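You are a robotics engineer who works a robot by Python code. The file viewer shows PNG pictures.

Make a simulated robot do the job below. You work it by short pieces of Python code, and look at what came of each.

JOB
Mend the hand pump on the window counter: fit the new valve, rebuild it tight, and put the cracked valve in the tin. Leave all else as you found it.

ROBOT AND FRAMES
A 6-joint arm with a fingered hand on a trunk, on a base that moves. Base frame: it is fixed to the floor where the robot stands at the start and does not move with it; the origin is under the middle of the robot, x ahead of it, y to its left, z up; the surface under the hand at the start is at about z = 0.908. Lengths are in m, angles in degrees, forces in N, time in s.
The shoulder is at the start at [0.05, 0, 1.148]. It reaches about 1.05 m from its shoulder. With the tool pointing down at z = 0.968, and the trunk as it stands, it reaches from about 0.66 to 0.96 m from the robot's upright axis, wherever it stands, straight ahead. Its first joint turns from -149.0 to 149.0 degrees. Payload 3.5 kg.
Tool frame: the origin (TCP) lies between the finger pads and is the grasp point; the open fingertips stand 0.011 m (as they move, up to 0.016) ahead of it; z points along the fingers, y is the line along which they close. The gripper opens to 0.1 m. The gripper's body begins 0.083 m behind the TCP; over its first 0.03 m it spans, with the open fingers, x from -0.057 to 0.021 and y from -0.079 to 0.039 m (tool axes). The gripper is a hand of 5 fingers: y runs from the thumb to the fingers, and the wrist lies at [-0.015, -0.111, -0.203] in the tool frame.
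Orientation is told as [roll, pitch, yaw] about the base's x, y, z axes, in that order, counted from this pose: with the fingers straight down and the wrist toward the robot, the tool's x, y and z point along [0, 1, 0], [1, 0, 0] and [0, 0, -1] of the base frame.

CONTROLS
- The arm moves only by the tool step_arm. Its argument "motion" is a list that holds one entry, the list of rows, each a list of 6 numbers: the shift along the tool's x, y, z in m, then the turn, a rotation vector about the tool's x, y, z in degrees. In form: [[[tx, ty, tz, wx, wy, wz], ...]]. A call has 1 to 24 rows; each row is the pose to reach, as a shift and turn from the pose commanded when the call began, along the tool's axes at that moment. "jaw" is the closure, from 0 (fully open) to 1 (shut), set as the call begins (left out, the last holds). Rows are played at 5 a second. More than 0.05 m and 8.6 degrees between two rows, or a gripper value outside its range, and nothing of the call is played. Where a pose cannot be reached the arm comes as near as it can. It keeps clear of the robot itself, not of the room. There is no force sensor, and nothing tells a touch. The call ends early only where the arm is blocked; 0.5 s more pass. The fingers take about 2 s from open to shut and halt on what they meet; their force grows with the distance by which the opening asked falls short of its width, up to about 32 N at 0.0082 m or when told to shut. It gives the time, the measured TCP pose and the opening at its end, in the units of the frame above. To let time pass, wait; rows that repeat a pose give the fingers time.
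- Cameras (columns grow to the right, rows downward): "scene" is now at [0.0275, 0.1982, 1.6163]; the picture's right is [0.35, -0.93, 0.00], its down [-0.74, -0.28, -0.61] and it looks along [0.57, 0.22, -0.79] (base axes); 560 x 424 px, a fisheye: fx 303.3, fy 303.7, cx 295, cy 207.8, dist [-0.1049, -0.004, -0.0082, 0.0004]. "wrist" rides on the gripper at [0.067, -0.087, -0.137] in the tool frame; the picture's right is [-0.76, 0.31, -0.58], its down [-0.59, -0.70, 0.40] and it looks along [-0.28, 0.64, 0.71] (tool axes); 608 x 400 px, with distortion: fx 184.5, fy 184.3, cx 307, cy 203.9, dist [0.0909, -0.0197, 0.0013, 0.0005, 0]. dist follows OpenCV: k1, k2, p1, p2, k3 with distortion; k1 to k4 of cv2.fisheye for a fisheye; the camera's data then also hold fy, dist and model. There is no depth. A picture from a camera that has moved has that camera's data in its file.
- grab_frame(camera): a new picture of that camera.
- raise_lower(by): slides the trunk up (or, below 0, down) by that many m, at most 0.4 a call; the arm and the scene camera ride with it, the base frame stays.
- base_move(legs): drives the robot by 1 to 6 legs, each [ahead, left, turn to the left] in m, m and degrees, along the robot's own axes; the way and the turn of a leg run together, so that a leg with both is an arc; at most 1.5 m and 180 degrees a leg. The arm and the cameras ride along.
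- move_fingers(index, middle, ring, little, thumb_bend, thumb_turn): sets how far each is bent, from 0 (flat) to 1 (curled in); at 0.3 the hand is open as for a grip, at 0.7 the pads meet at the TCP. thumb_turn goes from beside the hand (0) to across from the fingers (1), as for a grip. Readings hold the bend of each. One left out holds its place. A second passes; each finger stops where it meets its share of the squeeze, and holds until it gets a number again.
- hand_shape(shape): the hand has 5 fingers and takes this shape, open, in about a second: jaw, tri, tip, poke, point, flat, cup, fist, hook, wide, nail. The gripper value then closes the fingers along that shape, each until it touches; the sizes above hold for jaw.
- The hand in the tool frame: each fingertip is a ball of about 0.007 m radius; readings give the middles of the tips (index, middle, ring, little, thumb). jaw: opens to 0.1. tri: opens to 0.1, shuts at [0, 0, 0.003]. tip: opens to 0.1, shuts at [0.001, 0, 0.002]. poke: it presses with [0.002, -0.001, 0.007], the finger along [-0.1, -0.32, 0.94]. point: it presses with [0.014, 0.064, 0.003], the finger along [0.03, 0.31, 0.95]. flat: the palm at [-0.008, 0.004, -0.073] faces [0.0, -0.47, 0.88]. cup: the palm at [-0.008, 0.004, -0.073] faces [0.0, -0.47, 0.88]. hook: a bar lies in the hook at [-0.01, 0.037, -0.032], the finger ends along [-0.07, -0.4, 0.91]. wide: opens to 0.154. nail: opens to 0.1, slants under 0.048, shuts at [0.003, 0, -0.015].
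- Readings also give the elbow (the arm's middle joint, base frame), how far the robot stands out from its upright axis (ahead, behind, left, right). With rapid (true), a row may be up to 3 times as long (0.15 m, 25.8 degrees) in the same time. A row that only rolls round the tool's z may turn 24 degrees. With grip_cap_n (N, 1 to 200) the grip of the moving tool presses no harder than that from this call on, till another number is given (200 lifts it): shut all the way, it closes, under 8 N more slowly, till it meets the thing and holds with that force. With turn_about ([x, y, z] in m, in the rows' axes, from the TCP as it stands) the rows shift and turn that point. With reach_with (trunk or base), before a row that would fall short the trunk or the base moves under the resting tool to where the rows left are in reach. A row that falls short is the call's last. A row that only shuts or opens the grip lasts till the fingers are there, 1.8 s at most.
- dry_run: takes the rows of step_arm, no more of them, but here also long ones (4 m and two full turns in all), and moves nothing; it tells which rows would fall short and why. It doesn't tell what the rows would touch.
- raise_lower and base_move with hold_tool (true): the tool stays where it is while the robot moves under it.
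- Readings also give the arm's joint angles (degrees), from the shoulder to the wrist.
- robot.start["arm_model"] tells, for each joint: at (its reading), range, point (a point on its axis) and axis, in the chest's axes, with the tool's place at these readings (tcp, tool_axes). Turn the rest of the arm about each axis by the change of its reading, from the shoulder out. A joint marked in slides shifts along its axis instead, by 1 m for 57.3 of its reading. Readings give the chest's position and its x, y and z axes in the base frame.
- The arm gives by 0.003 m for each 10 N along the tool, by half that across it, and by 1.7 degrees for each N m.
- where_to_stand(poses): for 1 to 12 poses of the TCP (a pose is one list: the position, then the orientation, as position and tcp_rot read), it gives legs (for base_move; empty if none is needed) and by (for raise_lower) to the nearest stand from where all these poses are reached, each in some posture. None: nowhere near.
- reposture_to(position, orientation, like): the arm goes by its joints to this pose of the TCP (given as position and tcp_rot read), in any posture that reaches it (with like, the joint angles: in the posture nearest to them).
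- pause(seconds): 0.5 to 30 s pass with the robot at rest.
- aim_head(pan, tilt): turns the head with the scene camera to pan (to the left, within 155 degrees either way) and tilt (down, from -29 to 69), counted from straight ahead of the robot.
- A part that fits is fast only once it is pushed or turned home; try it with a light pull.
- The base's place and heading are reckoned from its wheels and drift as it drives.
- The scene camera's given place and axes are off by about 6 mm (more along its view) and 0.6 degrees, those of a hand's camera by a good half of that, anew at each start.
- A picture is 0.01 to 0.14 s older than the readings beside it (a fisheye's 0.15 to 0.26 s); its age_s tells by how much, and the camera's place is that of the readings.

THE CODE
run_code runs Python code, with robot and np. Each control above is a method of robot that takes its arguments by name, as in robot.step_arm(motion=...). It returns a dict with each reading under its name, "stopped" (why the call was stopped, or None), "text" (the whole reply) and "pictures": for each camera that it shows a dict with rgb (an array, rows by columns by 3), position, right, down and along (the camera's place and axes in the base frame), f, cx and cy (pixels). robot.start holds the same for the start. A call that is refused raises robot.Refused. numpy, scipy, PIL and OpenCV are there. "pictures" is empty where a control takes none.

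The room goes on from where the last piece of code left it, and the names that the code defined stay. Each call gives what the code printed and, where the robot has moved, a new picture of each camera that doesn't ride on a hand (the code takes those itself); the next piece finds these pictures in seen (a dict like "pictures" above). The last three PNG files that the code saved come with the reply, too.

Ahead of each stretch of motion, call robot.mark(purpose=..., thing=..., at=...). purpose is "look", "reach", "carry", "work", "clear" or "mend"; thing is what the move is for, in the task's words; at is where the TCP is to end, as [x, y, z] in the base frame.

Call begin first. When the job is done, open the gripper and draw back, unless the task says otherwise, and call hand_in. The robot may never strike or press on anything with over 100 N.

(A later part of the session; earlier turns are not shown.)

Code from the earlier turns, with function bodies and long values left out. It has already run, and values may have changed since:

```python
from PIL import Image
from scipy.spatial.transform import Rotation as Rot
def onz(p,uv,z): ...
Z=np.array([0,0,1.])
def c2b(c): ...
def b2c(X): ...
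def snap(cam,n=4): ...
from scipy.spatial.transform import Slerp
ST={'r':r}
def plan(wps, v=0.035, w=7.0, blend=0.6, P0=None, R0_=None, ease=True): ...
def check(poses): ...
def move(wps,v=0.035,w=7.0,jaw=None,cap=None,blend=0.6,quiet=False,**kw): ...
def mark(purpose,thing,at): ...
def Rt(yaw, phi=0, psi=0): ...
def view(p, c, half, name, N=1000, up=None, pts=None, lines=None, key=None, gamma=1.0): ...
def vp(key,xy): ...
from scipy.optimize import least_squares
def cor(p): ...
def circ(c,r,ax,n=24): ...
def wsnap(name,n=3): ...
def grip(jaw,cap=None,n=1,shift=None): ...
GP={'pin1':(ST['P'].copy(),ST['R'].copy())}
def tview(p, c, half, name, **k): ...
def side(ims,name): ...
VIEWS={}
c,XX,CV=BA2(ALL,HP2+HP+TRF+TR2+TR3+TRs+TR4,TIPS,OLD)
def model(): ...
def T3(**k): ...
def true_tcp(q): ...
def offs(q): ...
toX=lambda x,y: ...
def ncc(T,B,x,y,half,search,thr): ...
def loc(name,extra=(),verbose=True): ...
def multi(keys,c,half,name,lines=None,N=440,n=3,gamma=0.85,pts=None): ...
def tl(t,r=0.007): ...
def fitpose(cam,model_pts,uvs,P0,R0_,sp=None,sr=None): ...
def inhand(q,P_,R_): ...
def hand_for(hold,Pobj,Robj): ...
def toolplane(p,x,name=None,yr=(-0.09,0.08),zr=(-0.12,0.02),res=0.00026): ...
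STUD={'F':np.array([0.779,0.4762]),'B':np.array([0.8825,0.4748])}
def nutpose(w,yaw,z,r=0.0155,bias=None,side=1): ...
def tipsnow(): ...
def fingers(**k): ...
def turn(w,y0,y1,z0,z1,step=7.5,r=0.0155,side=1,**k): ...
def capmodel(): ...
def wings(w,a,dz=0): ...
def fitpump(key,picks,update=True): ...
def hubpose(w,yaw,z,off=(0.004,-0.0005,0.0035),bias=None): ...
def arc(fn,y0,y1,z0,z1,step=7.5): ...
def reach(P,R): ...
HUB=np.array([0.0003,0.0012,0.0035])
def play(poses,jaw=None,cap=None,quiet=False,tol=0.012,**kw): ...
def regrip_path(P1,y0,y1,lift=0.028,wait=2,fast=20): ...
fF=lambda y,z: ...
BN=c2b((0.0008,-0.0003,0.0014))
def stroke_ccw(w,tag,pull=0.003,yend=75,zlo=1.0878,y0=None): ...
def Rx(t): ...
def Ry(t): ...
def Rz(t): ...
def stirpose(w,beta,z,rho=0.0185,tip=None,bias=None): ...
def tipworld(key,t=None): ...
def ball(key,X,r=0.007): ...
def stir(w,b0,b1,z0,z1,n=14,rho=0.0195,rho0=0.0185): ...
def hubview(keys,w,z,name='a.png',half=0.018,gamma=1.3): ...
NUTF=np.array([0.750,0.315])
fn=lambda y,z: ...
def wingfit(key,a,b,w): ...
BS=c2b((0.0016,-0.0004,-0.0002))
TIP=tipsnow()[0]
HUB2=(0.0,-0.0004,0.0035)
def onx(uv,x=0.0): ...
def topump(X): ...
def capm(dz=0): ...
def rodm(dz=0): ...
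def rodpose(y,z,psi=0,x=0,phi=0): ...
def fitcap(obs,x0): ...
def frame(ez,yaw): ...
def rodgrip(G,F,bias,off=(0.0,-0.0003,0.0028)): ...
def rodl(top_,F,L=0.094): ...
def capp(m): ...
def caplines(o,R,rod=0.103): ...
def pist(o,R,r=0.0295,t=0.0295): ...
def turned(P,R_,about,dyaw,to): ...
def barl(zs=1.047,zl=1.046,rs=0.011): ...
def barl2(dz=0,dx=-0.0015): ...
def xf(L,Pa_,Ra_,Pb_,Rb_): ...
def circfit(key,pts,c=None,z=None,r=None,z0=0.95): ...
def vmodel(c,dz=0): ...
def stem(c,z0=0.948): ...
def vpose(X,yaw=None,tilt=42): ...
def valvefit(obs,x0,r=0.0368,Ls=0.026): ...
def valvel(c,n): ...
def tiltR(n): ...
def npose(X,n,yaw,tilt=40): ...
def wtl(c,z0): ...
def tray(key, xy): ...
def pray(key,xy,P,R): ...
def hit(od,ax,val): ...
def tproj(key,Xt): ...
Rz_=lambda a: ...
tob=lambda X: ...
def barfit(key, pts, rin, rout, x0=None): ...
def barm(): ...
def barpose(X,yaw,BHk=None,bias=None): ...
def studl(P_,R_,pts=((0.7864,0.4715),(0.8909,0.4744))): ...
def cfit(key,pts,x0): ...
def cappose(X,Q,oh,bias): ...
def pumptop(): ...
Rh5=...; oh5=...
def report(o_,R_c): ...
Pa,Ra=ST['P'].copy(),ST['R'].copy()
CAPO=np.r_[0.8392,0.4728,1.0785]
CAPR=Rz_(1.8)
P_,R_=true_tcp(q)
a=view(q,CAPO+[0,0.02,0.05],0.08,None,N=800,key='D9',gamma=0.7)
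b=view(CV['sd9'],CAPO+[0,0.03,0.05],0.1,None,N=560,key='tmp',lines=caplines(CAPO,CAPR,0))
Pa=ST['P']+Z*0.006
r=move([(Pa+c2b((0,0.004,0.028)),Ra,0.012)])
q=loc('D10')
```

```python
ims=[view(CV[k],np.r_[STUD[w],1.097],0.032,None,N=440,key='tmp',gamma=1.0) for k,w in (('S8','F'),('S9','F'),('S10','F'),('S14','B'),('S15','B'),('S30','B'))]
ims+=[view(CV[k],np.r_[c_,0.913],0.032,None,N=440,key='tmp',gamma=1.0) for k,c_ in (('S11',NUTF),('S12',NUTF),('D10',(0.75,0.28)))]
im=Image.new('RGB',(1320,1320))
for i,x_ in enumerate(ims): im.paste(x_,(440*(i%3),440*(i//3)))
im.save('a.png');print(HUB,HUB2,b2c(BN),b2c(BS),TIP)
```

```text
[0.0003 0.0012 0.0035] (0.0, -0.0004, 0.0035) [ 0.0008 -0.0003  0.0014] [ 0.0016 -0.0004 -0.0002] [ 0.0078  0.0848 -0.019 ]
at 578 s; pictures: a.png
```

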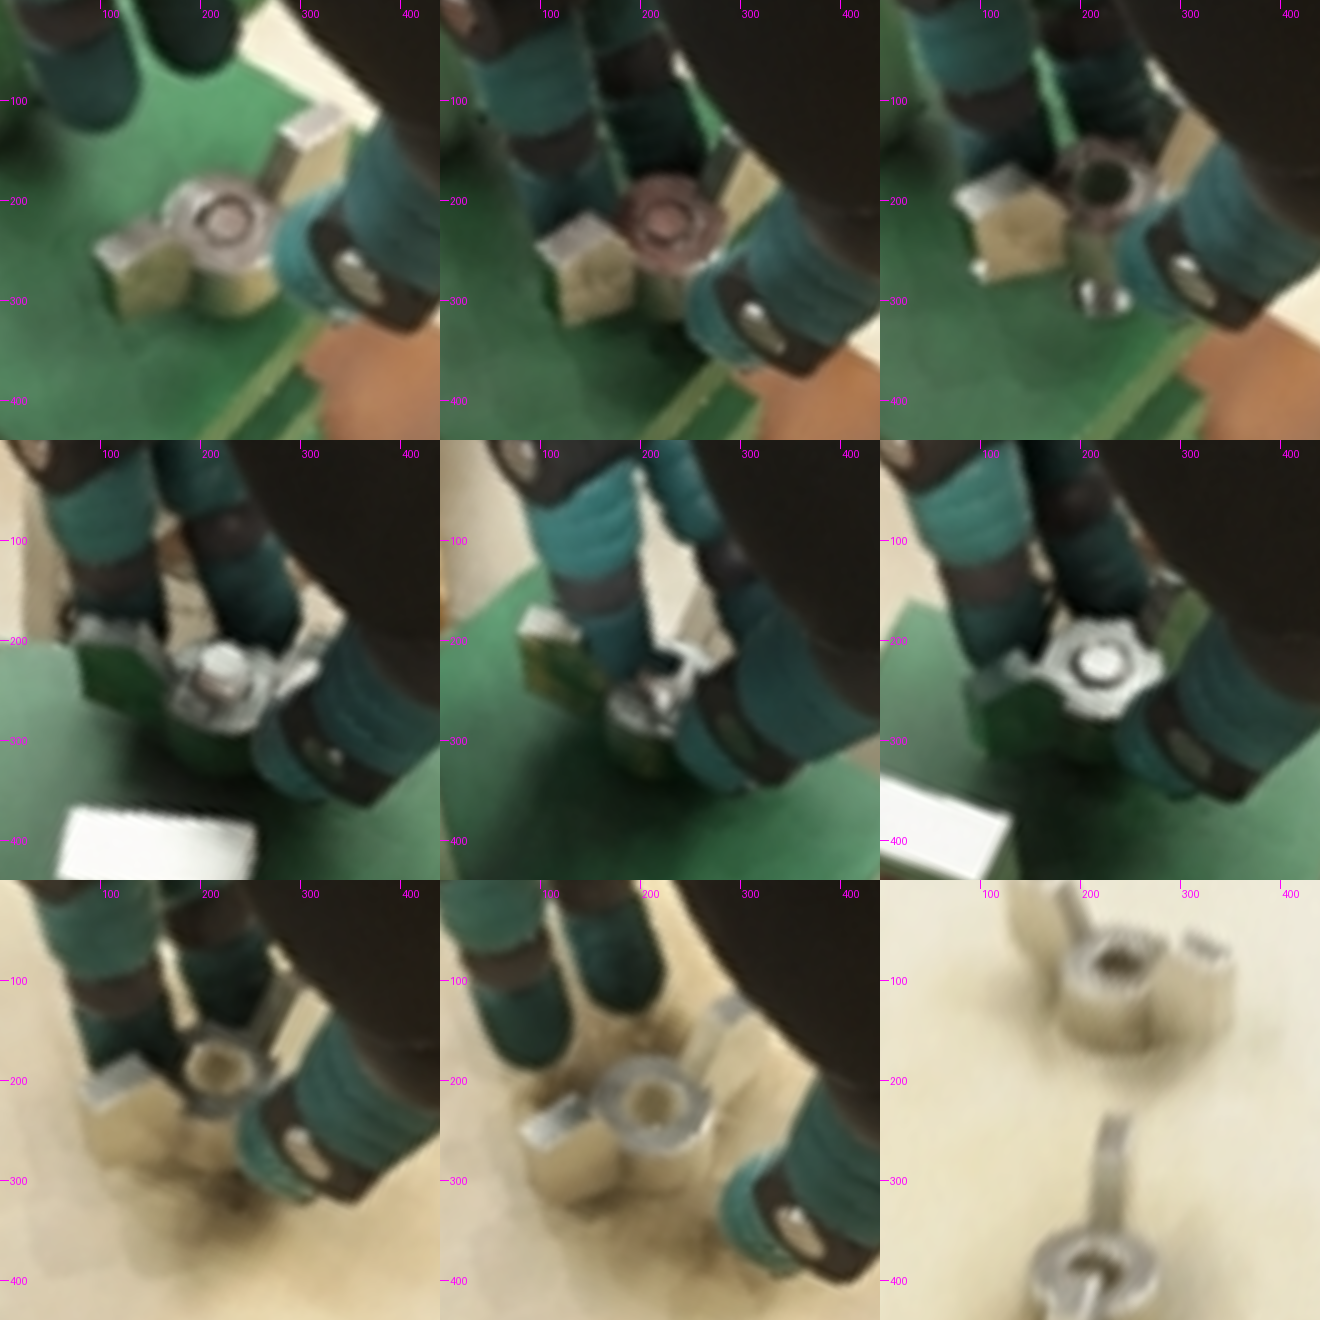

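```python
Pn,Rn=GP['nutF_down'];Pa,Ra=ST['P'].copy(),ST['R'].copy();sl=Slerp([0,1],Rot.from_matrix([Ra,Rn]))
mark('reach','front wing nut',Pn)
w=[(c2b((0.80,0.45,1.175)),sl(0.25).as_matrix(),0.03),(c2b((0.745,0.36,1.13)),sl(0.8).as_matrix(),0.04),(Pn+Z*0.09,Rn,0.042),(Pn+Z*0.022,Rn,0.03)]
ps=plan(w,w=8,blend=0.8);print(check(ps));r=play(ps,jaw=0.72)
snap('wrist',1);wsnap('E1');q=loc('E1');T_=tipsnow()
def nutl(c,a,zt):
    R_=Rz_(a);prof=[(0.008,-0.009),(0.021,-0.002),(0.021,0.010),(0.012,0.010),(0.008,0.002),(0.008,-0.009)]
    s=np.r_[c[0],c[1],zt]
    return [[s+R_@np.array([t,k*r_,z]) for r_,z in prof] for k in (1,-1) for t in (0.0025,-0.0025)]+[circ(s,0.0085,(0,0,1)),circ(s,0.0042,(0,0,1)),circ(s-[0,0,0.012],0.0085,(0,0,1))]
a=view(q,np.array([0.749,0.314,0.918]),0.035,None,N=680,key='E1',gamma=1.1,lines=nutl((0.749,0.314),-12,0.9155))
b=view(CV['D10'],np.array([0.749,0.314,0.918]),0.035,None,N=680,key='D10n',gamma=1.1,lines=nutl((0.749,0.314),-12,0.9155));side([a,b],'a.png')
```

```text
rows 13; pan -30..-5 lift 83..104 slide 1.1..10.5 r4 -56..-12 pitch -78..-48 r6 9..22
t 581.2 tcp(c) [0.7503 0.3177 0.9367] err mm [ 1.1  2.4 -1.3] rot err [ 0.1 -0.2  0.2] gap 0.0288 stop None q [-5.1, 82.6, 0.0, 1.4, -13.1, -47.3, 21.9] chestz 1.206
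E1 cam-cmd mm [3.1 2.4 1.2] deg [-0.02 -0.33  0.27]
E1 n 173 med px 0.12 true-cmd mm [2.3 1.2 0.9] deg [-0.07 -0.25  0.26]
at 581 s; pictures: scene, a.png
```

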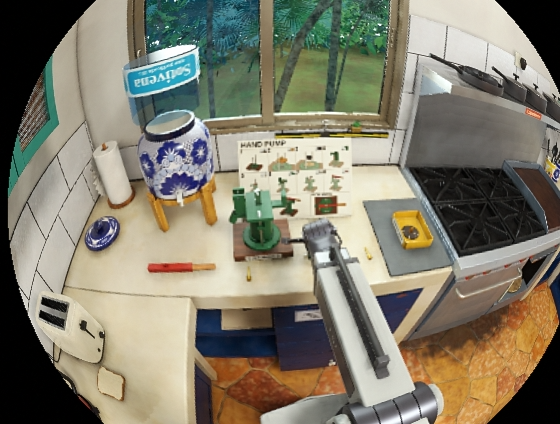

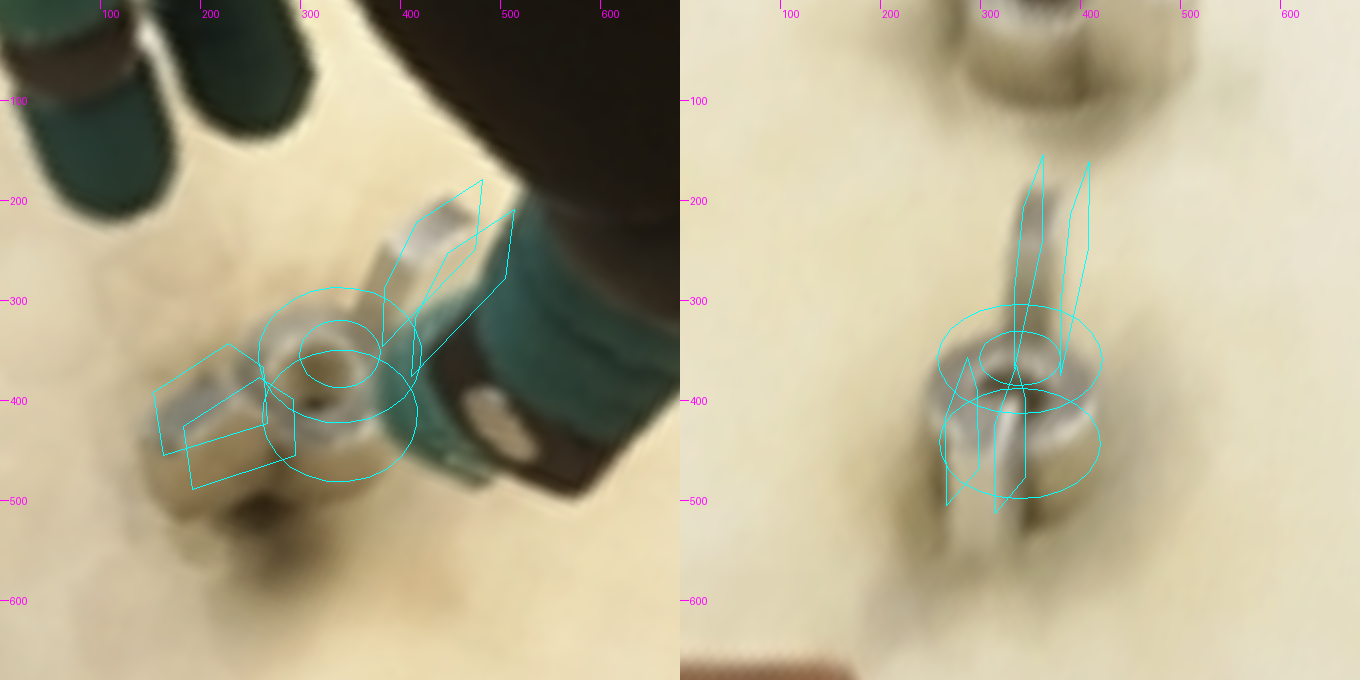

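```python
X_,e_=T3(E1=(318,376),D10n=(332,390));print(X_,e_,b2c(onz(*vp('E1',(318,376)),0.9155)))
cn=b2c(onz(*vp('E1',(318,376)),0.9153))
def nutgrip(c,zb,yaw,bias,off=(0.0,0.0003,0.0035)):
    R_=Rt(yaw);return c2b((c[0],c[1],zb))-R_@np.array(off)-bias,R_
Pg,Rg=nutgrip(cn,0.9125,-10,c2b((0.0018,0.0006,0.0009)))
print(b2c(Pg),b2c(Pn))
move([(Pg+Z*0.008,Rg,0.009),(Pg,Rg,0.006)],jaw=0.73,quiet=True)
r=grip(1.0,10)
mark('carry','front wing nut, onto its stud',hubpose('F',-10,1.095,HUB)[0])
r=play([(Pg+Z*d,Rg) for d in (0.002,0.007,0.014,0.02)]);print(r['fingertips'])
snap('wrist',1);wsnap('E2');q=loc('E2')
ims=[tview(CV[k],np.array([0,0,0.003]),0.03,None,N=660,key=k+'t',gamma=1.0) for k in ('S10','E2')];side(ims,'a.png')
```

```text
[0.7498 0.3166 0.9135] 0.1 [0.749  0.3176 0.9155]
[0.747  0.317  0.9151] [0.7492 0.3153 0.916 ]
t 583.8 tcp(c) [0.7476 0.3183 0.9155] err mm [0.6 1.4 0.4] rot err [-0.2 -0.4 -0.4] gap 0.0125 stop None q [-4.9, 80.0, 0.0, 1.4, -12.7, -44.3, 20.7] chestz 1.206
tips [[0.0081, 0.0128, 0.0026], [-0.0085, 0.0116, 0.0042], [-0.0229, -0.017, -0.0431], [-0.0332, -0.0161, -0.0503], [0.0013, -0.0132, 0.0024]] bend [0.65, 0.67, 0.95, 0.97, 0.65, 1.0]
t 585.7 tcp(c) [0.7462 0.3175 0.9356] err mm [-0.8  0.5  0.5] rot err [-0.3  0.2  0. ] gap 0.0126 stop None q [-4.8, 82.3, 0.0, 1.3, -11.5, -47.0, 19.0] chestz 1.206
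[[0.0085, 0.0123, 0.0028], [-0.0082, 0.0108, 0.0038], [-0.0226, -0.0198, -0.0544], [-0.0318, -0.0169, -0.0626], [-0.0001, -0.0143, 0.0024]]
E2 cam-cmd mm [1.  1.4 2. ] deg [-0.16  0.2   0.2 ]
E2 n 171 med px 0.11 true-cmd mm [ 0.9 -0.1  1.8] deg [-0.19  0.2   0.15]
at 586 s; pictures: scene, a.png
```

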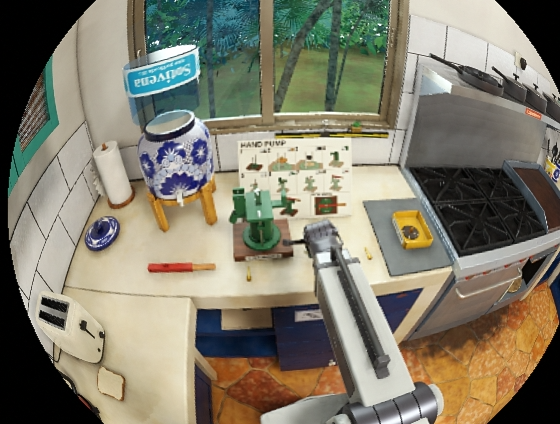

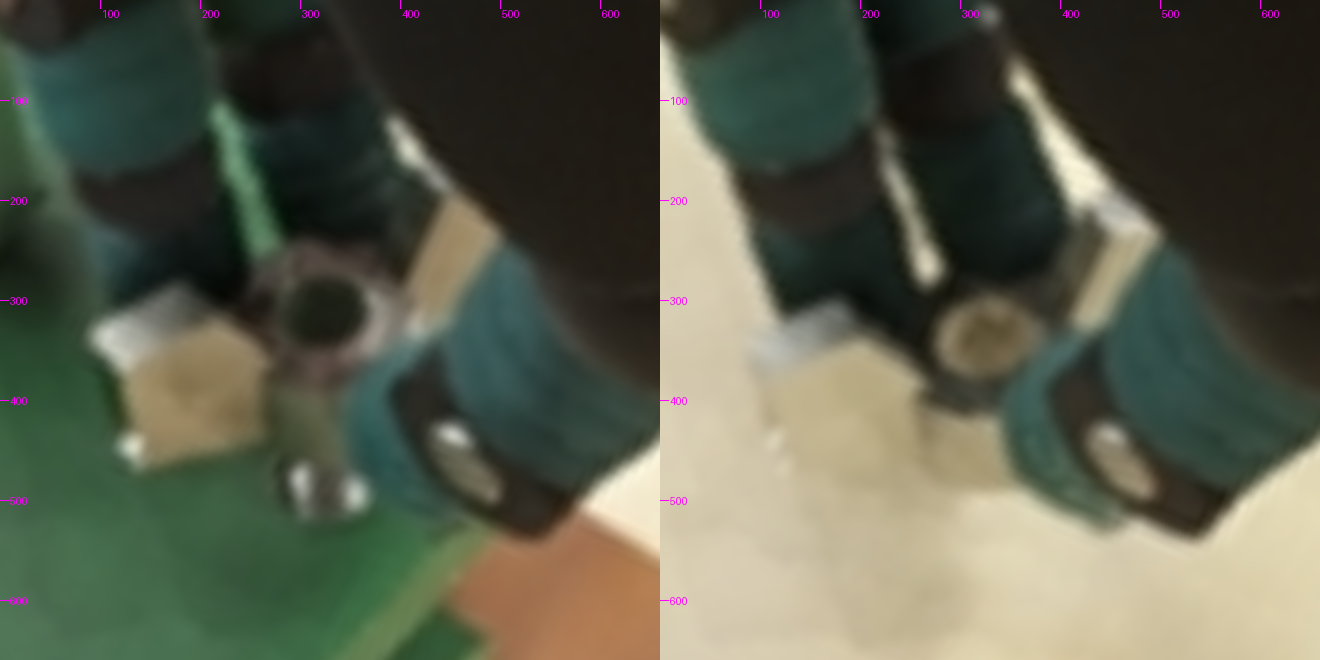

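```python
for z in (0.0,0.001,0.002,0.003): print(z,hit(tray('E2t',(328,335)),2,z),hit(tray('S10t',(325,311)),2,z))
P_,R_=true_tcp(CV['S10']);print('stud in S10 tool',(c2b(np.r_[STUD['F'],1.0965])-P_)@R_,VIEWS['S10']['tips'][[0,1,4]].tolist())
P_,R_=true_tcp(CV['S9']);print('stud in S9 tool',(c2b(np.r_[STUD['F'],1.0965])-P_)@R_)
a=view(CV['D10'],np.r_[STUD['F'],1.09],0.02,None,N=450,key='D10s',gamma=1.2,lines=[circ(np.r_[STUD['F'],z],r_,(0,0,1)) for z,r_ in ((1.0965,0.003),(1.0785,0.004))])
b=view(CV['D9'],np.r_[STUD['F'],1.09],0.02,None,N=450,key='D9s',gamma=1.2,lines=[circ(np.r_[STUD['F'],z],r_,(0,0,1)) for z,r_ in ((1.0965,0.003),(1.0785,0.004))])
c_=view(CV['B17'],np.r_[STUD['F'],1.09],0.02,None,N=450,key='B17s',gamma=1.2,lines=[circ(np.r_[STUD['F'],z],r_,(0,0,1)) for z,r_ in ((1.0965,0.003),(1.0785,0.004))]);side([a,b,c_],'a.png')
```

```text
0.0 [ 0.0019 -0.0021  0.    ] [0.0004 0.0002 0.    ]
0.001 [ 0.0014 -0.0015  0.001 ] [-0.      0.0008  0.001 ]
0.002 [ 0.0009 -0.0009  0.002 ] [-0.0005  0.0014  0.002 ]
0.003 [ 0.0005 -0.0003  0.003 ] [-0.001  0.002  0.003]
stud in S10 tool [0.0009 0.0005 0.0094] [[0.0079, 0.013, 0.0024], [-0.0102, 0.0108, 0.0028], [0.0001, -0.0138, 0.0028]]
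stud in S9 tool [ 0.0007 -0.0002  0.0006]
at 586 s; pictures: a.png
```

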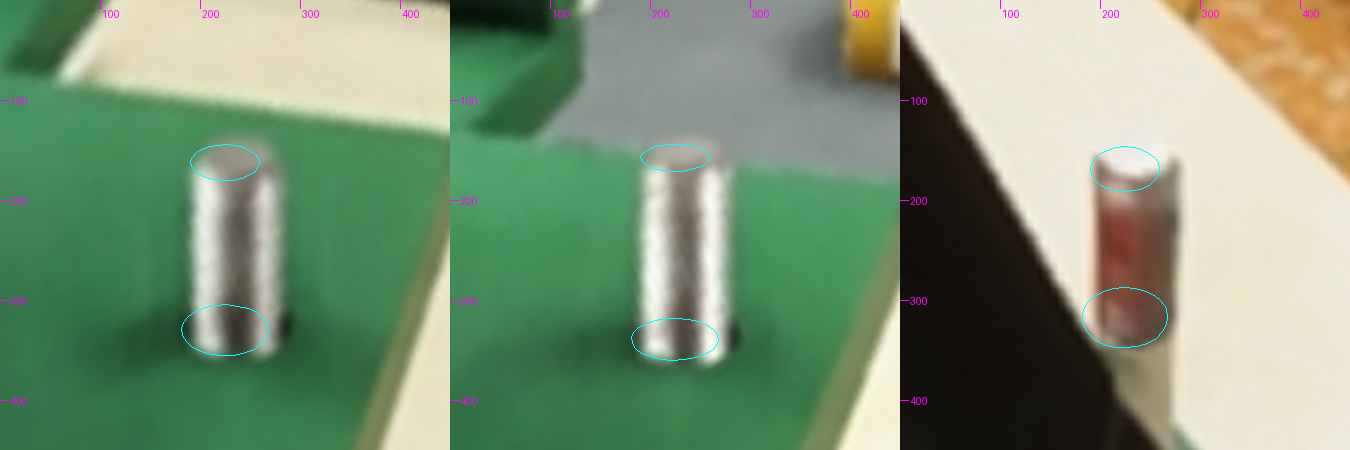

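```python
STUD['F']=np.array([0.7873,0.4719])
NH=np.array([0.0009,-0.0008,0.002])
BN=c2b((0.001,0.0,0.0006))
Pe,Re=hubpose('F',-10,1.1105,NH)
w=[(ST['P']+Z*0.10,Rg,0.035),(c2b((0.757,0.375,1.122)),Rg,0.04),(Pe+c2b((-0.003,-0.012,0.008)),Re,0.028),(Pe,Re,0.007)]
ps=plan(w,blend=0.8);print(check(ps));r=play(ps);print(r['fingertips'])
snap('wrist',1);wsnap('E3',4);q=loc('E3');P_,R_=true_tcp(q)
st_=(c2b(np.r_[STUD['F'],1.0965])-P_)@R_;print(st_)
Ls=[[(c2b(x_)-P_)@R_ for x_ in circ((*STUD['F'],z),r_,(0,0,1))] for z,r_ in ((1.0965,0.003),(1.0785,0.004))]
Ln=[circ(NH,0.0043,(0,0,1)),circ(NH,0.0085,(0,0,1)),circ(NH+[0,0,0.01],0.0085,(0,0,1))]
side([tview(q,np.array([0,0,0.012]),0.028,None,N=680,key='E3t',gamma=0.9,lines=Ls+Ln),tview(q,np.array([0,0,0.012]),0.028,None,N=680,key='E3t',gamma=0.9)],'a.png')
```

```text
rows 13; pan -20..-4 lift 83..103 slide 1.0..5.6 r4 -18..-10 pitch -69..-48 r6 17..31
t 589.3 tcp(c) [0.7869 0.471  1.1112] err mm [-0.1  0.2 -0.7] rot err [ 0.1 -0.1 -0.2] gap 0.0126 stop None q [-20.1, 100.8, 0.0, 5.7, -18.5, -68.6, 31.2] chestz 1.206
[[0.0085, 0.0123, 0.0028], [-0.0081, 0.0093, 0.0025], [-0.0226, -0.0198, -0.0544], [-0.0318, -0.0169, -0.0626], [-0.0001, -0.0143, 0.0024]]
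E3 cam-cmd mm [ 2.1  0.8 -0.1] deg [-0.07 -0.14 -0.01]
E3 n 179 med px 0.11 true-cmd mm [1.2 0.3 0.4] deg [-0.1  -0.12 -0.03]
[ 0.0006 -0.001   0.0158]
at 589 s; pictures: scene, a.png
```

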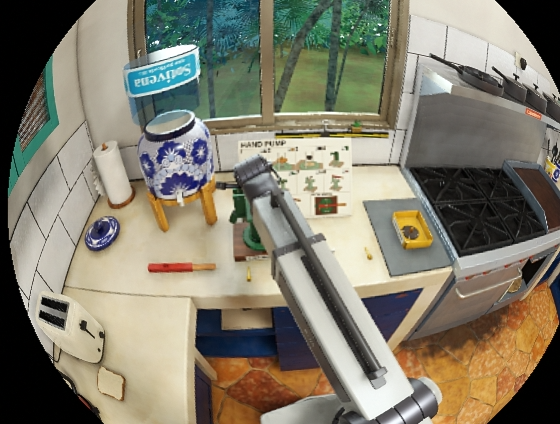

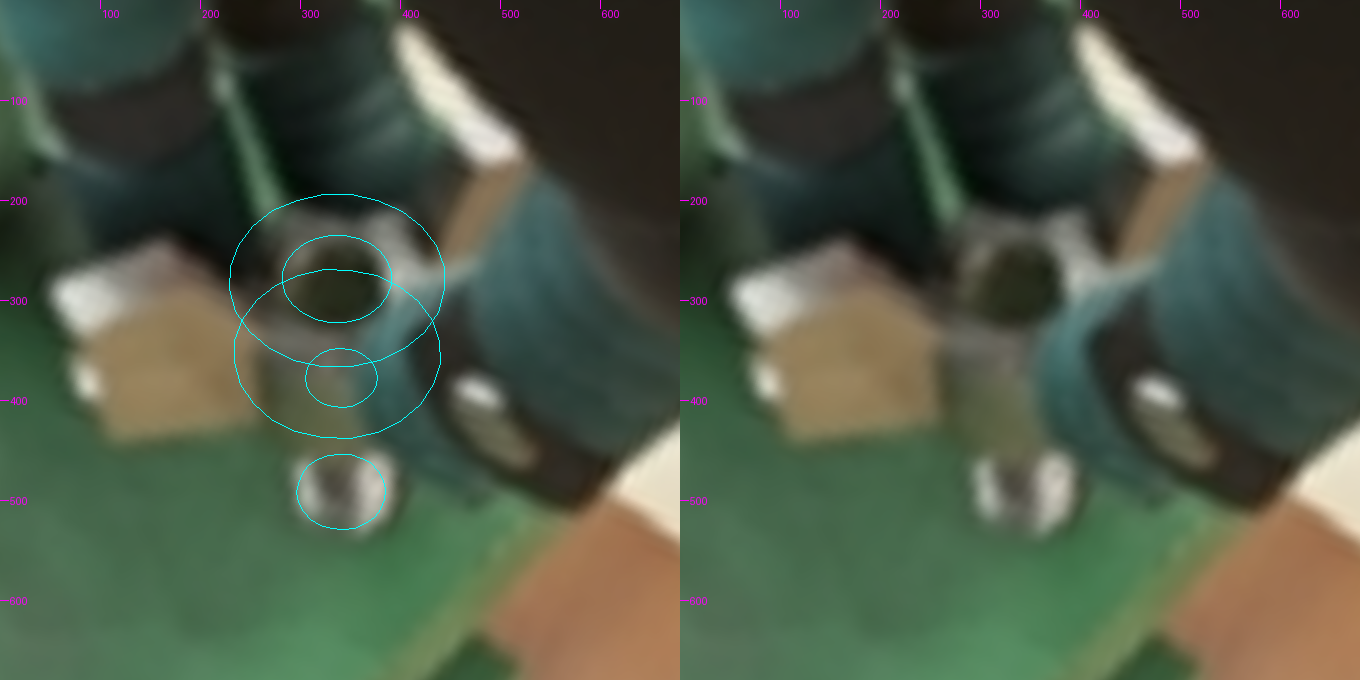

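```python
Pa=ST['P']+Re@np.array([-0.0005,-0.0004,0])
r=play([(Pa-Z*d,Re) for d in (0.001,0.003,0.0055,0.008,0.0105,0.012)]);print(r['fingertips'])
wsnap('E4',4);q=loc('E4');P_,R_=true_tcp(q)
st_=(c2b(np.r_[STUD['F'],1.0965])-P_)@R_;print(st_)
Ls=[[(c2b(x_)-P_)@R_ for x_ in circ((*STUD['F'],z),r_,(0,0,1))] for z,r_ in ((1.0965,0.003),(1.0785,0.004))]
side([tview(q,np.array([0,0,0.012]),0.028,None,N=680,key='E4t',gamma=0.9,lines=Ls+Ln),tview(q,np.array([0,0,0.012]),0.028,None,N=680,key='E4t',gamma=0.9)],'a.png')
```

```text
t 590.8 tcp(c) [0.786  0.4705 1.0993] err mm [-0.5  0.  -0.6] rot err [ 0.1 -0.1 -0.2] gap 0.0126 stop None q [-19.9, 99.7, 0.0, 5.5, -18.5, -67.5, 31.4] chestz 1.2061
[[0.0085, 0.0123, 0.0028], [-0.0081, 0.0093, 0.0025], [-0.0226, -0.0198, -0.0544], [-0.0318, -0.0169, -0.0626], [-0.0001, -0.0143, 0.0024]]
E4 cam-cmd mm [ 2.2 -0.1  0.9] deg [-0.1  -0.19  0.03]
E4 n 171 med px 0.1 true-cmd mm [ 1.5 -0.6  0.6] deg [-0.12 -0.14 -0.01]
[ 0.0019 -0.001   0.004 ]
at 591 s; pictures: scene, a.png
```

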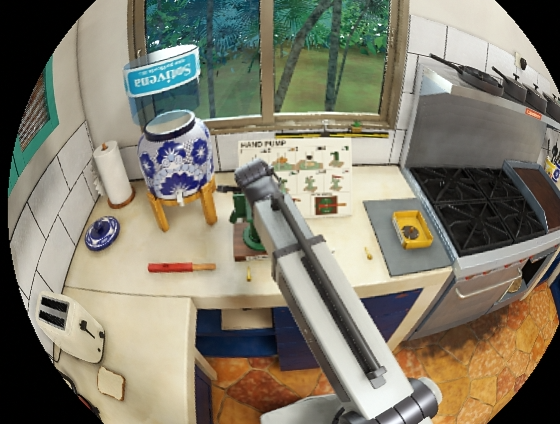

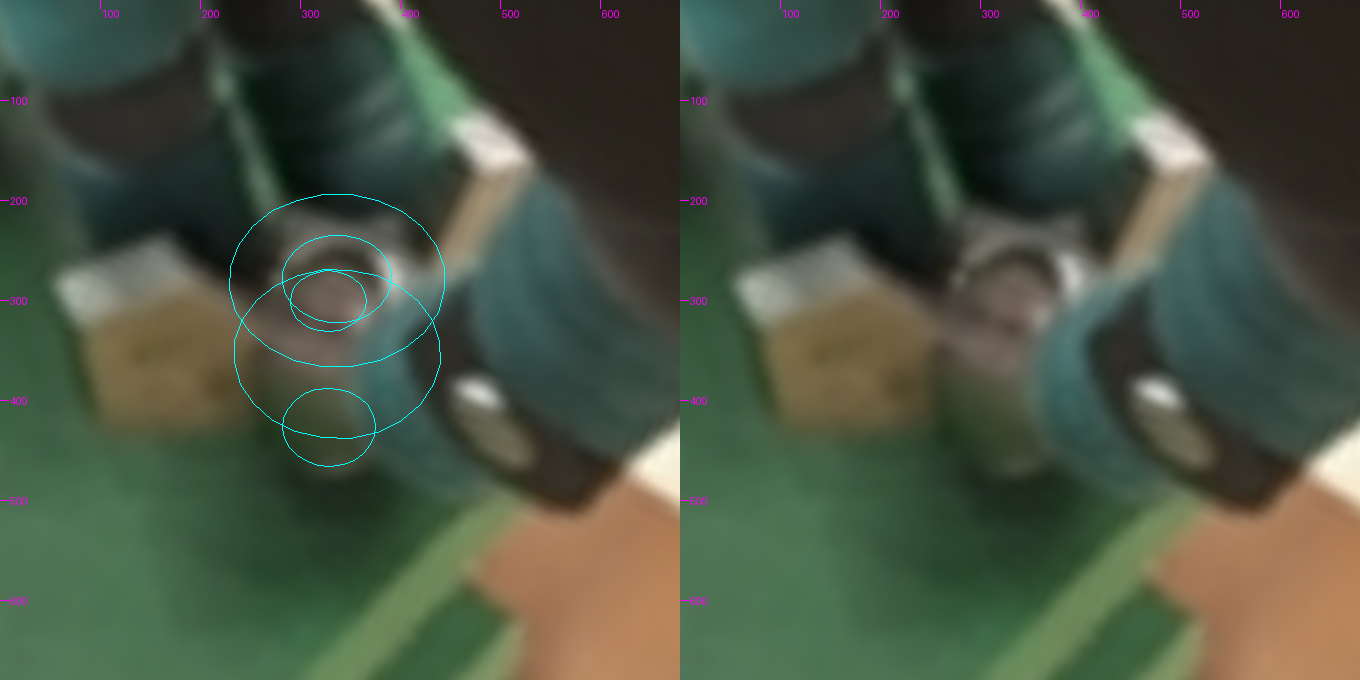

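```python
NH=np.array([0.001,-0.0008,0.002]);BN=c2b((0.0013,-0.0001,0.0006))
fF=lambda y,z: hubpose('F',y,z,NH)
mark('work','start the front wing nut on its thread',fF(-88,1.0945)[0])
ps=[fF(-10,1.097),fF(-10,1.0955)]+arc(fF,-10,-88,1.0950,1.0945,step=8)
r=play(ps);print(r['fingertips'])
wsnap('E5',4);q=loc('E5');P_,R_=true_tcp(q)
st_=(c2b(np.r_[STUD['F'],1.0965])-P_)@R_;print(st_)
Ls=[[(c2b(x_)-P_)@R_ for x_ in circ((*STUD['F'],z),r_,(0,0,1))] for z,r_ in ((1.0965,0.003),(1.0785,0.004))]
side([tview(q,np.array([0,0,0.012]),0.028,None,N=680,key='E5t',gamma=0.9,lines=Ls+Ln),tview(q,np.array([0,0,0.012]),0.028,None,N=680,key='E5t',gamma=0.9)],'a.png')
```

```text
t 593.9 tcp(c) [0.7842 0.4722 1.0985] err mm [-0.8  1.   2.6] rot err [ 0.1 -0.1  0.1] gap 0.0117 stop None q [-25.8, 97.8, 0.0, 12.5, -35.9, -109.8, 104.0] chestz 1.2061
[[0.0079, 0.0118, 0.0029], [-0.0088, 0.0069, 0.0037], [-0.0226, -0.0198, -0.0544], [-0.0318, -0.0169, -0.0626], [-0.0006, -0.014, 0.0032]]
E5 cam-cmd mm [0.6 0.5 2.2] deg [ 0.09 -0.07  0.13]
E5 n 230 med px 0.15 true-cmd mm [ 0.4 -0.2  2.9] deg [-0.03 -0.05  0.3 ]
[ 0.0019 -0.0008  0.0023]
at 594 s; pictures: scene, a.png
```

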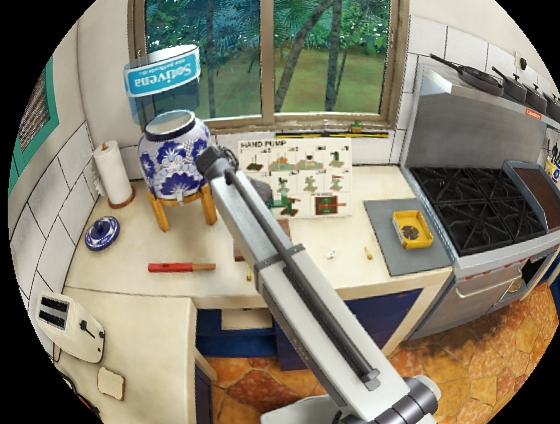

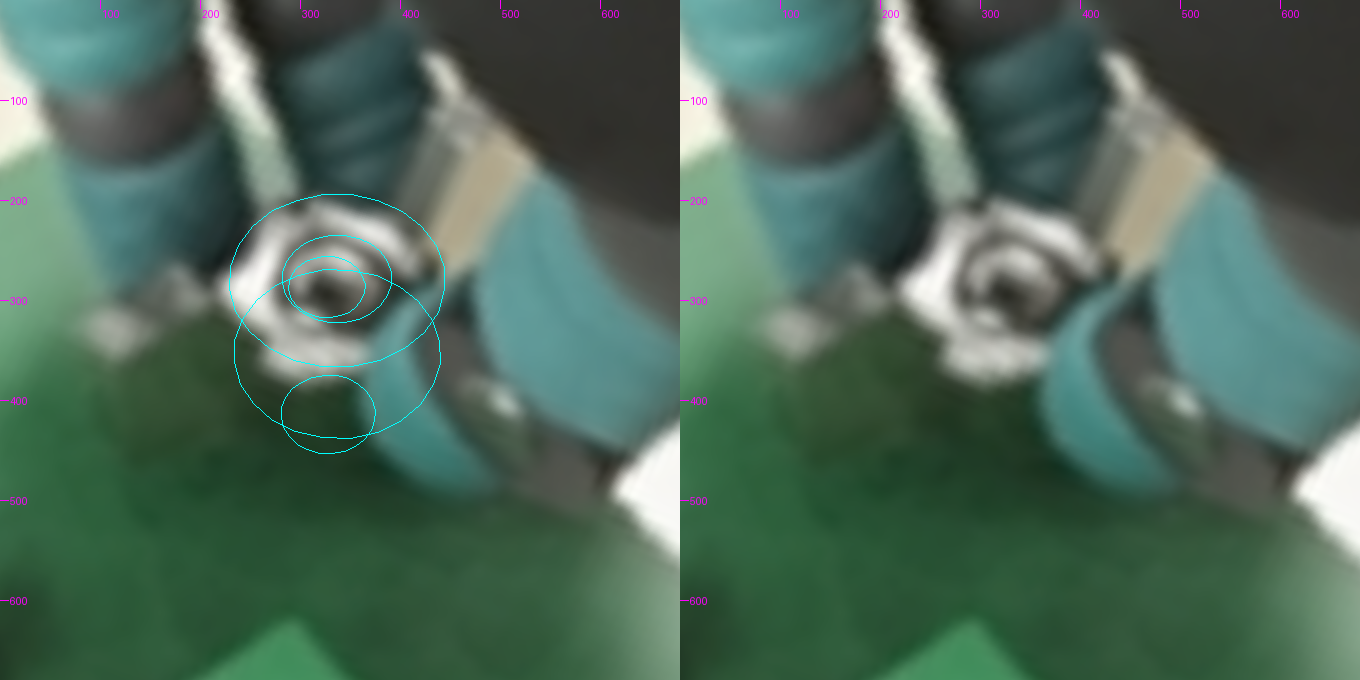

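```python
Pa,Ra=ST['P']+Z*0.002,ST['R'].copy()
mark('clear','front wing nut',Pa+Z*0.03)
play([(Pa,Ra)]*2,jaw=0.72,quiet=True)
cb=b2c(onz(*vp('D10n',(352,-8)),0.9135));print(cb)
Pn,Rn=GP['nutB_down'];print(b2c(Pn))
mark('reach','back wing nut',Pn)
w=[(Pa+Z*0.026,Rt(-84),0.016),(c2b((0.765,0.40,1.135)),Rt(-55),0.035),(c2b((0.75,0.29,1.08)),Rt(-5),0.04),(Pn+Z*0.06,Rt(48),0.04),(Pn+Z*0.024,Rn,0.025)]
ps=plan(w,w=8.2,blend=0.7);print(check(ps))
r=play(ps)
snap('wrist',1);wsnap('E6');q=loc('E6')
a=view(q,np.array([0.750,0.246,0.918]),0.035,None,N=680,key='E6',gamma=1.1,lines=nutl((0.750,0.246),59,0.9135))
b=view(CV['D10'],np.array([0.750,0.246,0.918]),0.035,None,N=680,key='D10n',gamma=1.1,lines=nutl((0.750,0.246),59,0.9135));side([a,b],'a.png')
```

```text
[0.7493 0.2482 0.9135]
[0.7495 0.246  0.9192]
rows 21; pan -26..14 lift 84..103 slide 1.4..12.5 r4 -38..37 pitch -110..-60 r6 -80..103
t 600.2 tcp(c) [0.7499 0.2457 0.9425] err mm [ 0.4 -0.3 -0.7] rot err [ 0.1  0.1 -0.1] gap 0.0277 stop None q [13.5, 84.1, 0.0, 6.2, 36.5, -75.4, -80.0] chestz 1.2057
E6 cam-cmd mm [-0.3  0.2 -0.9] deg [-0.01  0.12  0.11]
E6 n 239 med px 0.13 true-cmd mm [ 0.4 -0.4 -0.2] deg [0.04 0.09 0.08]
at 600 s; pictures: scene, a.png
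```

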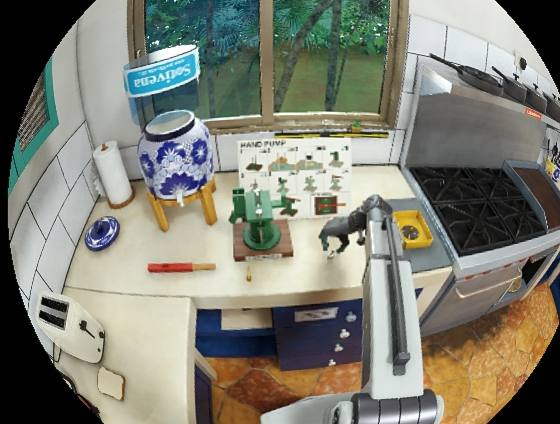

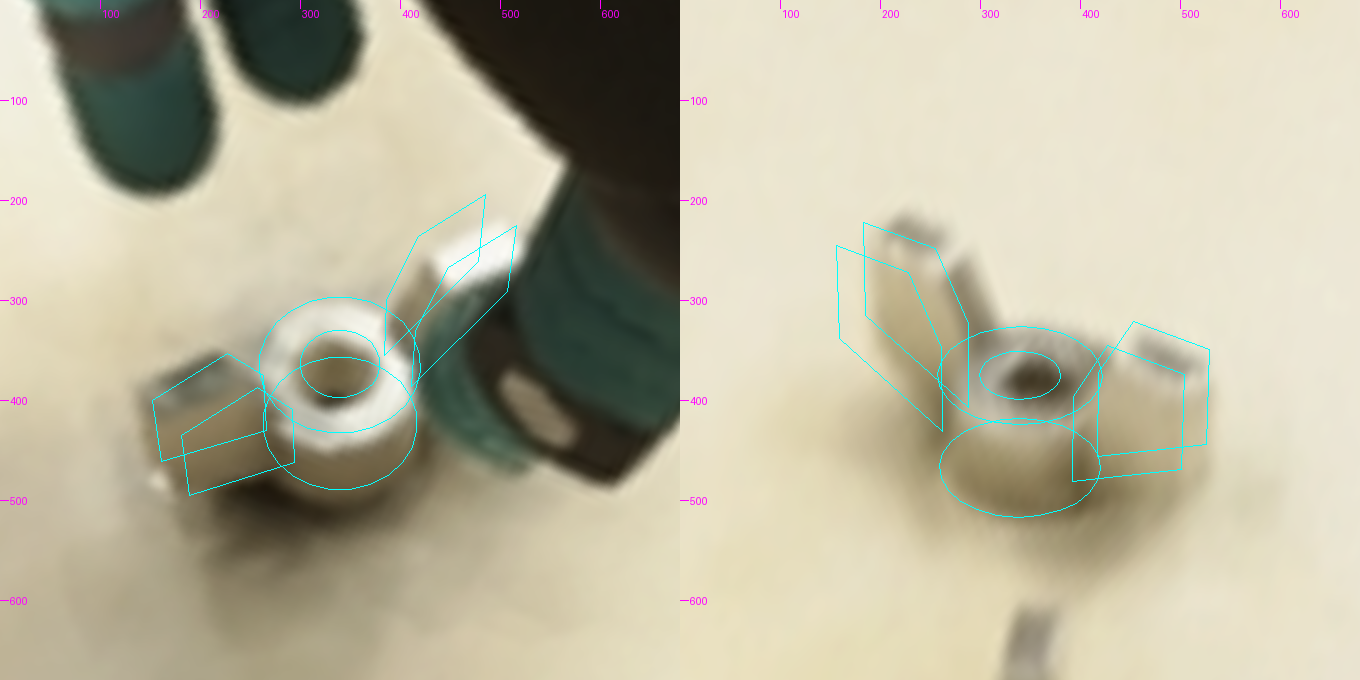

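```python
X_,e_=T3(E6=(338,374),D10n=(350,376));print(X_,e_)
Pg,Rg=nutgrip(X_,0.9115,52,c2b((0.0004,-0.0003,0.0002)))
move([(Pg+Z*0.008,Rg,0.009),(Pg,Rg,0.006)],jaw=0.73,quiet=True)
r=grip(1.0,10)
STUD['B']=np.array([0.8911,0.4750])
BN=c2b((0.001,0.0,0.0006))
NH=np.array([0.0007,-0.0005,0.001])
Pe,Re=hubpose('B',70,1.1125,NH)
mark('carry','back wing nut, onto its stud',hubpose('B',70,1.096,NH)[0])
w=[(Pg+Z*0.02,Rg,0.012),(c2b((0.78,0.265,1.02)),Rt(57),0.04),(c2b((0.85,0.32,1.125)),Rt(64),0.04),(c2b((0.888,0.42,1.14)),Re,0.035),(Pe+c2b((0,-0.006,0.012)),Re,0.025),(Pe,Re,0.007)]
ps=plan(w,blend=0.8);print(check(ps))
play(ps[:4],quiet=True);wsnap('E7',1)
r=play(ps[4:]);print(r['fingertips'])
snap('wrist',1);wsnap('E8',4);q=loc('E8');P_,R_=true_tcp(q)
st_=(c2b(np.r_[STUD['B'],1.0965])-P_)@R_;print(st_)
Ls=[[(c2b(x_)-P_)@R_ for x_ in circ((*STUD['B'],z),r_,(0,0,1))] for z,r_ in ((1.0965,0.003),(1.0785,0.004))]
Ln=[circ(NH,0.0043,(0,0,1)),circ(NH,0.0085,(0,0,1)),circ(NH+[0,0,0.012],0.0085,(0,0,1))]
side([tview(q,np.array([0,0,0.012]),0.028,None,N=680,key='E8t',gamma=0.8,lines=Ls+Ln),tview(q,np.array([0,0,0.012]),0.028,None,N=680,key='E8t',gamma=0.8)],'a.png')
```

```text
[0.7489 0.2458 0.9132] 0.0
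t 602.9 tcp(c) [0.748  0.245  0.9153] err mm [-0.3 -0.8  0.5] rot err [-0.1  0.1 -0.1] gap 0.014 stop None q [13.2, 81.3, 0.0, 5.6, 36.1, -68.9, -75.6] chestz 1.2057
tips [[0.0086, 0.0147, 0.0042], [-0.0094, 0.0107, 0.0038], [-0.023, -0.0168, -0.0432], [-0.033, -0.0156, -0.0506], [0.0006, -0.0118, 0.0021]] bend [0.65, 0.67, 0.95, 0.97, 0.64, 1.0]
rows 17; pan -7..14 lift 82..101 slide 5.5..14.9 r4 33..36 pitch -86..-69 r6 -76..-64
E7 cam-cmd mm [2.  2.4 0.2] deg [-0.04 -0.01  0.1 ]
t 608.1 tcp(c) [0.8908 0.4747 1.1143] err mm [-0.1 -0.5  1.4] rot err [-0.  -0.1 -0.3] gap 0.0094 stop None q [-6.9, 98.6, 0.0, 14.9, 33.2, -81.6, -63.7] chestz 1.2047
[[0.0081, 0.0134, 0.0046], [-0.0087, 0.0096, 0.0037], [-0.0234, -0.0196, -0.055], [-0.0317, -0.0174, -0.0617], [-0.0004, -0.0124, 0.0035]]
E8 cam-cmd mm [1.4 1.4 2. ] deg [ 0.18 -0.17 -0.21]
E8 n 124 med px 0.19 true-cmd mm [1.3 0.8 0.7] deg [ 0.07 -0.11 -0.16]
[ 0.0008 -0.0014  0.0171]
at 608 s; pictures: scene, a.png
```

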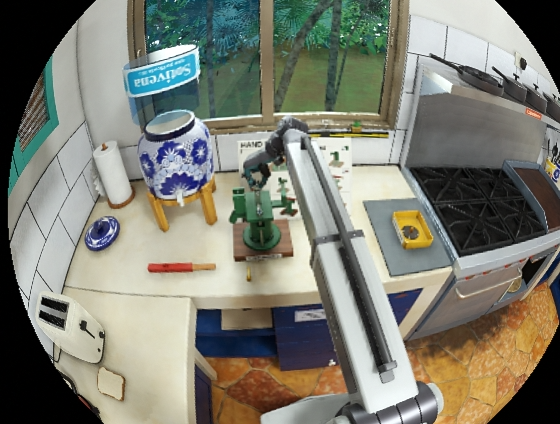

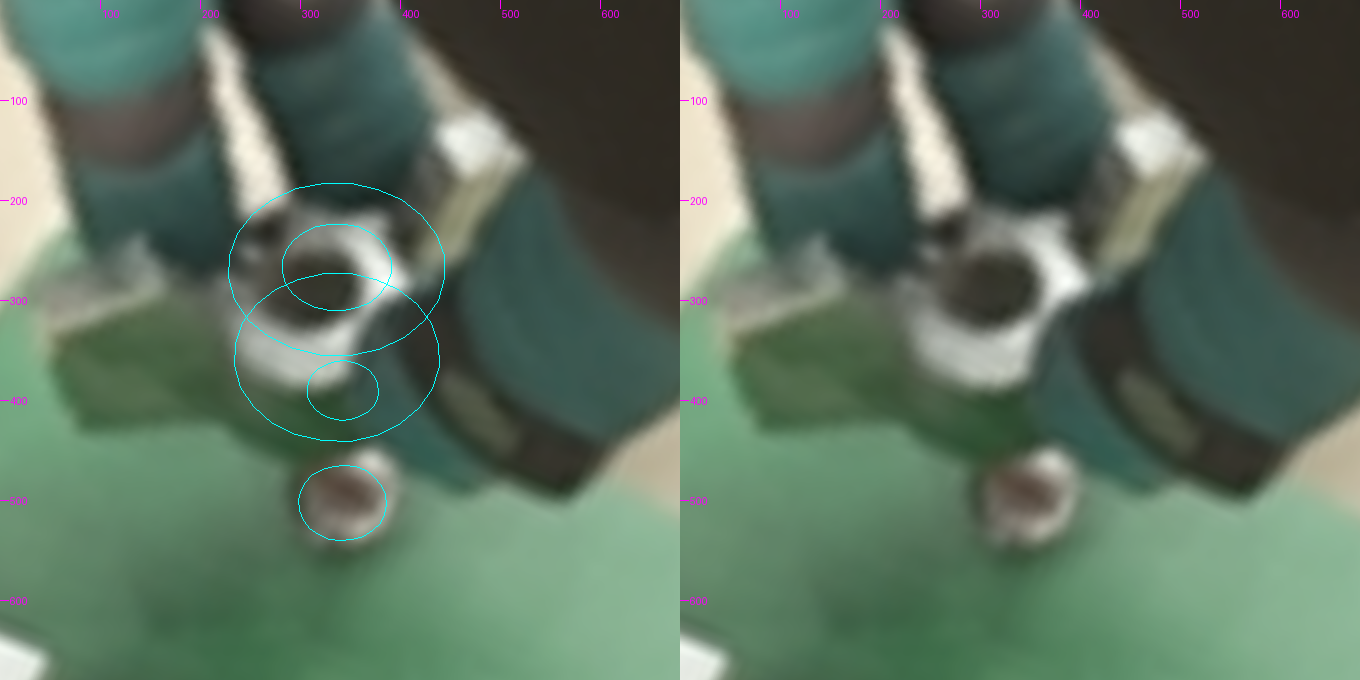

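```python
for z in (0.001,0.002,0.003,0.004): print(z,hit(tray('E8t',(310,289)),2,z))
def cc3(t):
    s=least_squares(lambda x:np.linalg.norm(t[:,:2]-x[:2],axis=1)-x[2],[0,0,0.013]);return np.round(s.x,4)
for k in ('S10','E2','E3','E4','E7','E8'): print(k,cc3(VIEWS[k]['tips'][[0,1,4]]))
CV['E7']=cor(VIEWS['E7']);CV['se8']=cor(snap('scene',8))
side([tview(CV[k],np.array([0,0,0.012]),0.028,None,N=440,key='tmp',gamma=0.8) for k in ('E7','E8')]+[view(CV['se8'],np.r_[STUD['B'],1.105],0.035,None,N=440,key='tmp')],'a.png')
```

```text
0.001 [ 0.0037 -0.001   0.001 ]
0.002 [ 0.0032 -0.0004  0.002 ]
0.003 [0.0028 0.0002 0.003 ]
0.004 [0.0023 0.0008 0.004 ]
S10 [0.0002 0.0007 0.0145]
E2 [ 0.0012 -0.      0.0143]
E3 [ 0.0022 -0.0004  0.0141]
E4 [ 0.0022 -0.0004  0.0141]
E7 [0.002  0.0015 0.0133]
E8 [0.0021 0.0011 0.0137]
at 608 s; pictures: a.png
```

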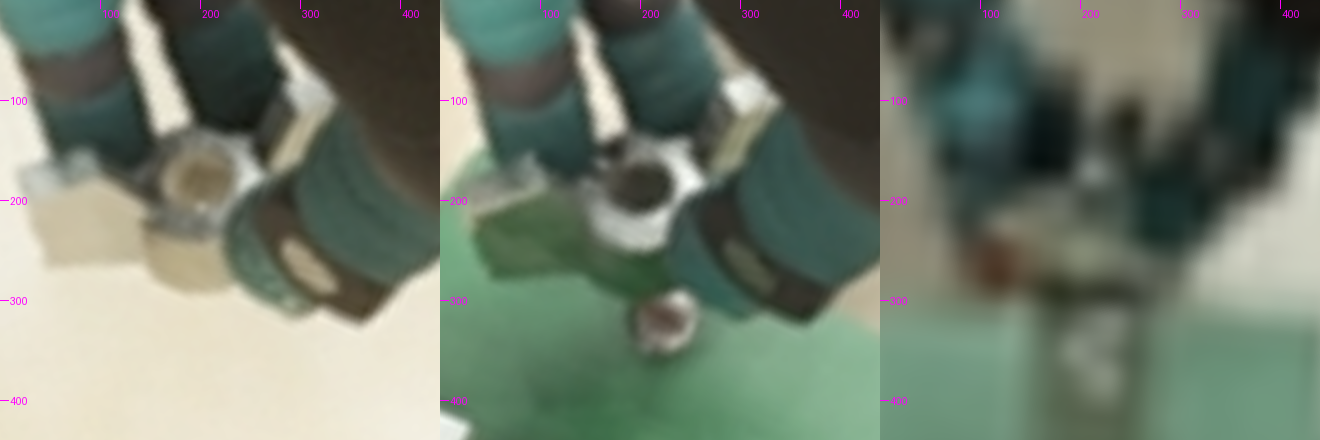

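```python
NH=np.array([0.0025,0.0005,0.0035])
Pa=ST['P']+Re@np.array([-0.0019,-0.0020,0])
r=play([(ST['P']*0.3+Pa*0.7,Re)]+[(Pa-Z*d,Re) for d in (0.0,0.001,0.003,0.006,0.009,0.0115)]);print(r['fingertips'])
wsnap('E9',4);q=loc('E9');P_,R_=true_tcp(q)
st_=(c2b(np.r_[STUD['B'],1.0965])-P_)@R_;print(st_)
Ls=[[(c2b(x_)-P_)@R_ for x_ in circ((*STUD['B'],z),r_,(0,0,1))] for z,r_ in ((1.0965,0.003),(1.0785,0.004))]
Ln=[circ(NH,0.0043,(0,0,1)),circ(NH,0.0085,(0,0,1)),circ(NH+[0,0,0.012],0.0085,(0,0,1))]
side([tview(q,np.array([0,0,0.012]),0.028,None,N=680,key='E9t',gamma=0.8,lines=Ls+Ln),tview(q,np.array([0,0,0.012]),0.028,None,N=680,key='E9t',gamma=0.8)],'a.png')
```

```text
t 609.8 tcp(c) [0.8923 0.4727 1.1008] err mm [ 0.3 -0.  -0.6] rot err [ 0.1 -0.1 -0.3] gap 0.0094 stop None q [-6.7, 97.6, 0.0, 14.9, 33.3, -80.9, -64.4] chestz 1.2047
[[0.0081, 0.0134, 0.0046], [-0.0087, 0.0096, 0.0037], [-0.0234, -0.0196, -0.055], [-0.0317, -0.0174, -0.0617], [-0.0004, -0.0124, 0.0035]]
E9 cam-cmd mm [1.8 0.1 0.5] deg [ 0.16 -0.16 -0.13]
E9 n 117 med px 0.22 true-cmd mm [1.2 0.5 0.2] deg [ 0.14 -0.12 -0.11]
[0.0026 0.0009 0.0051]
at 610 s; pictures: scene, a.png
```

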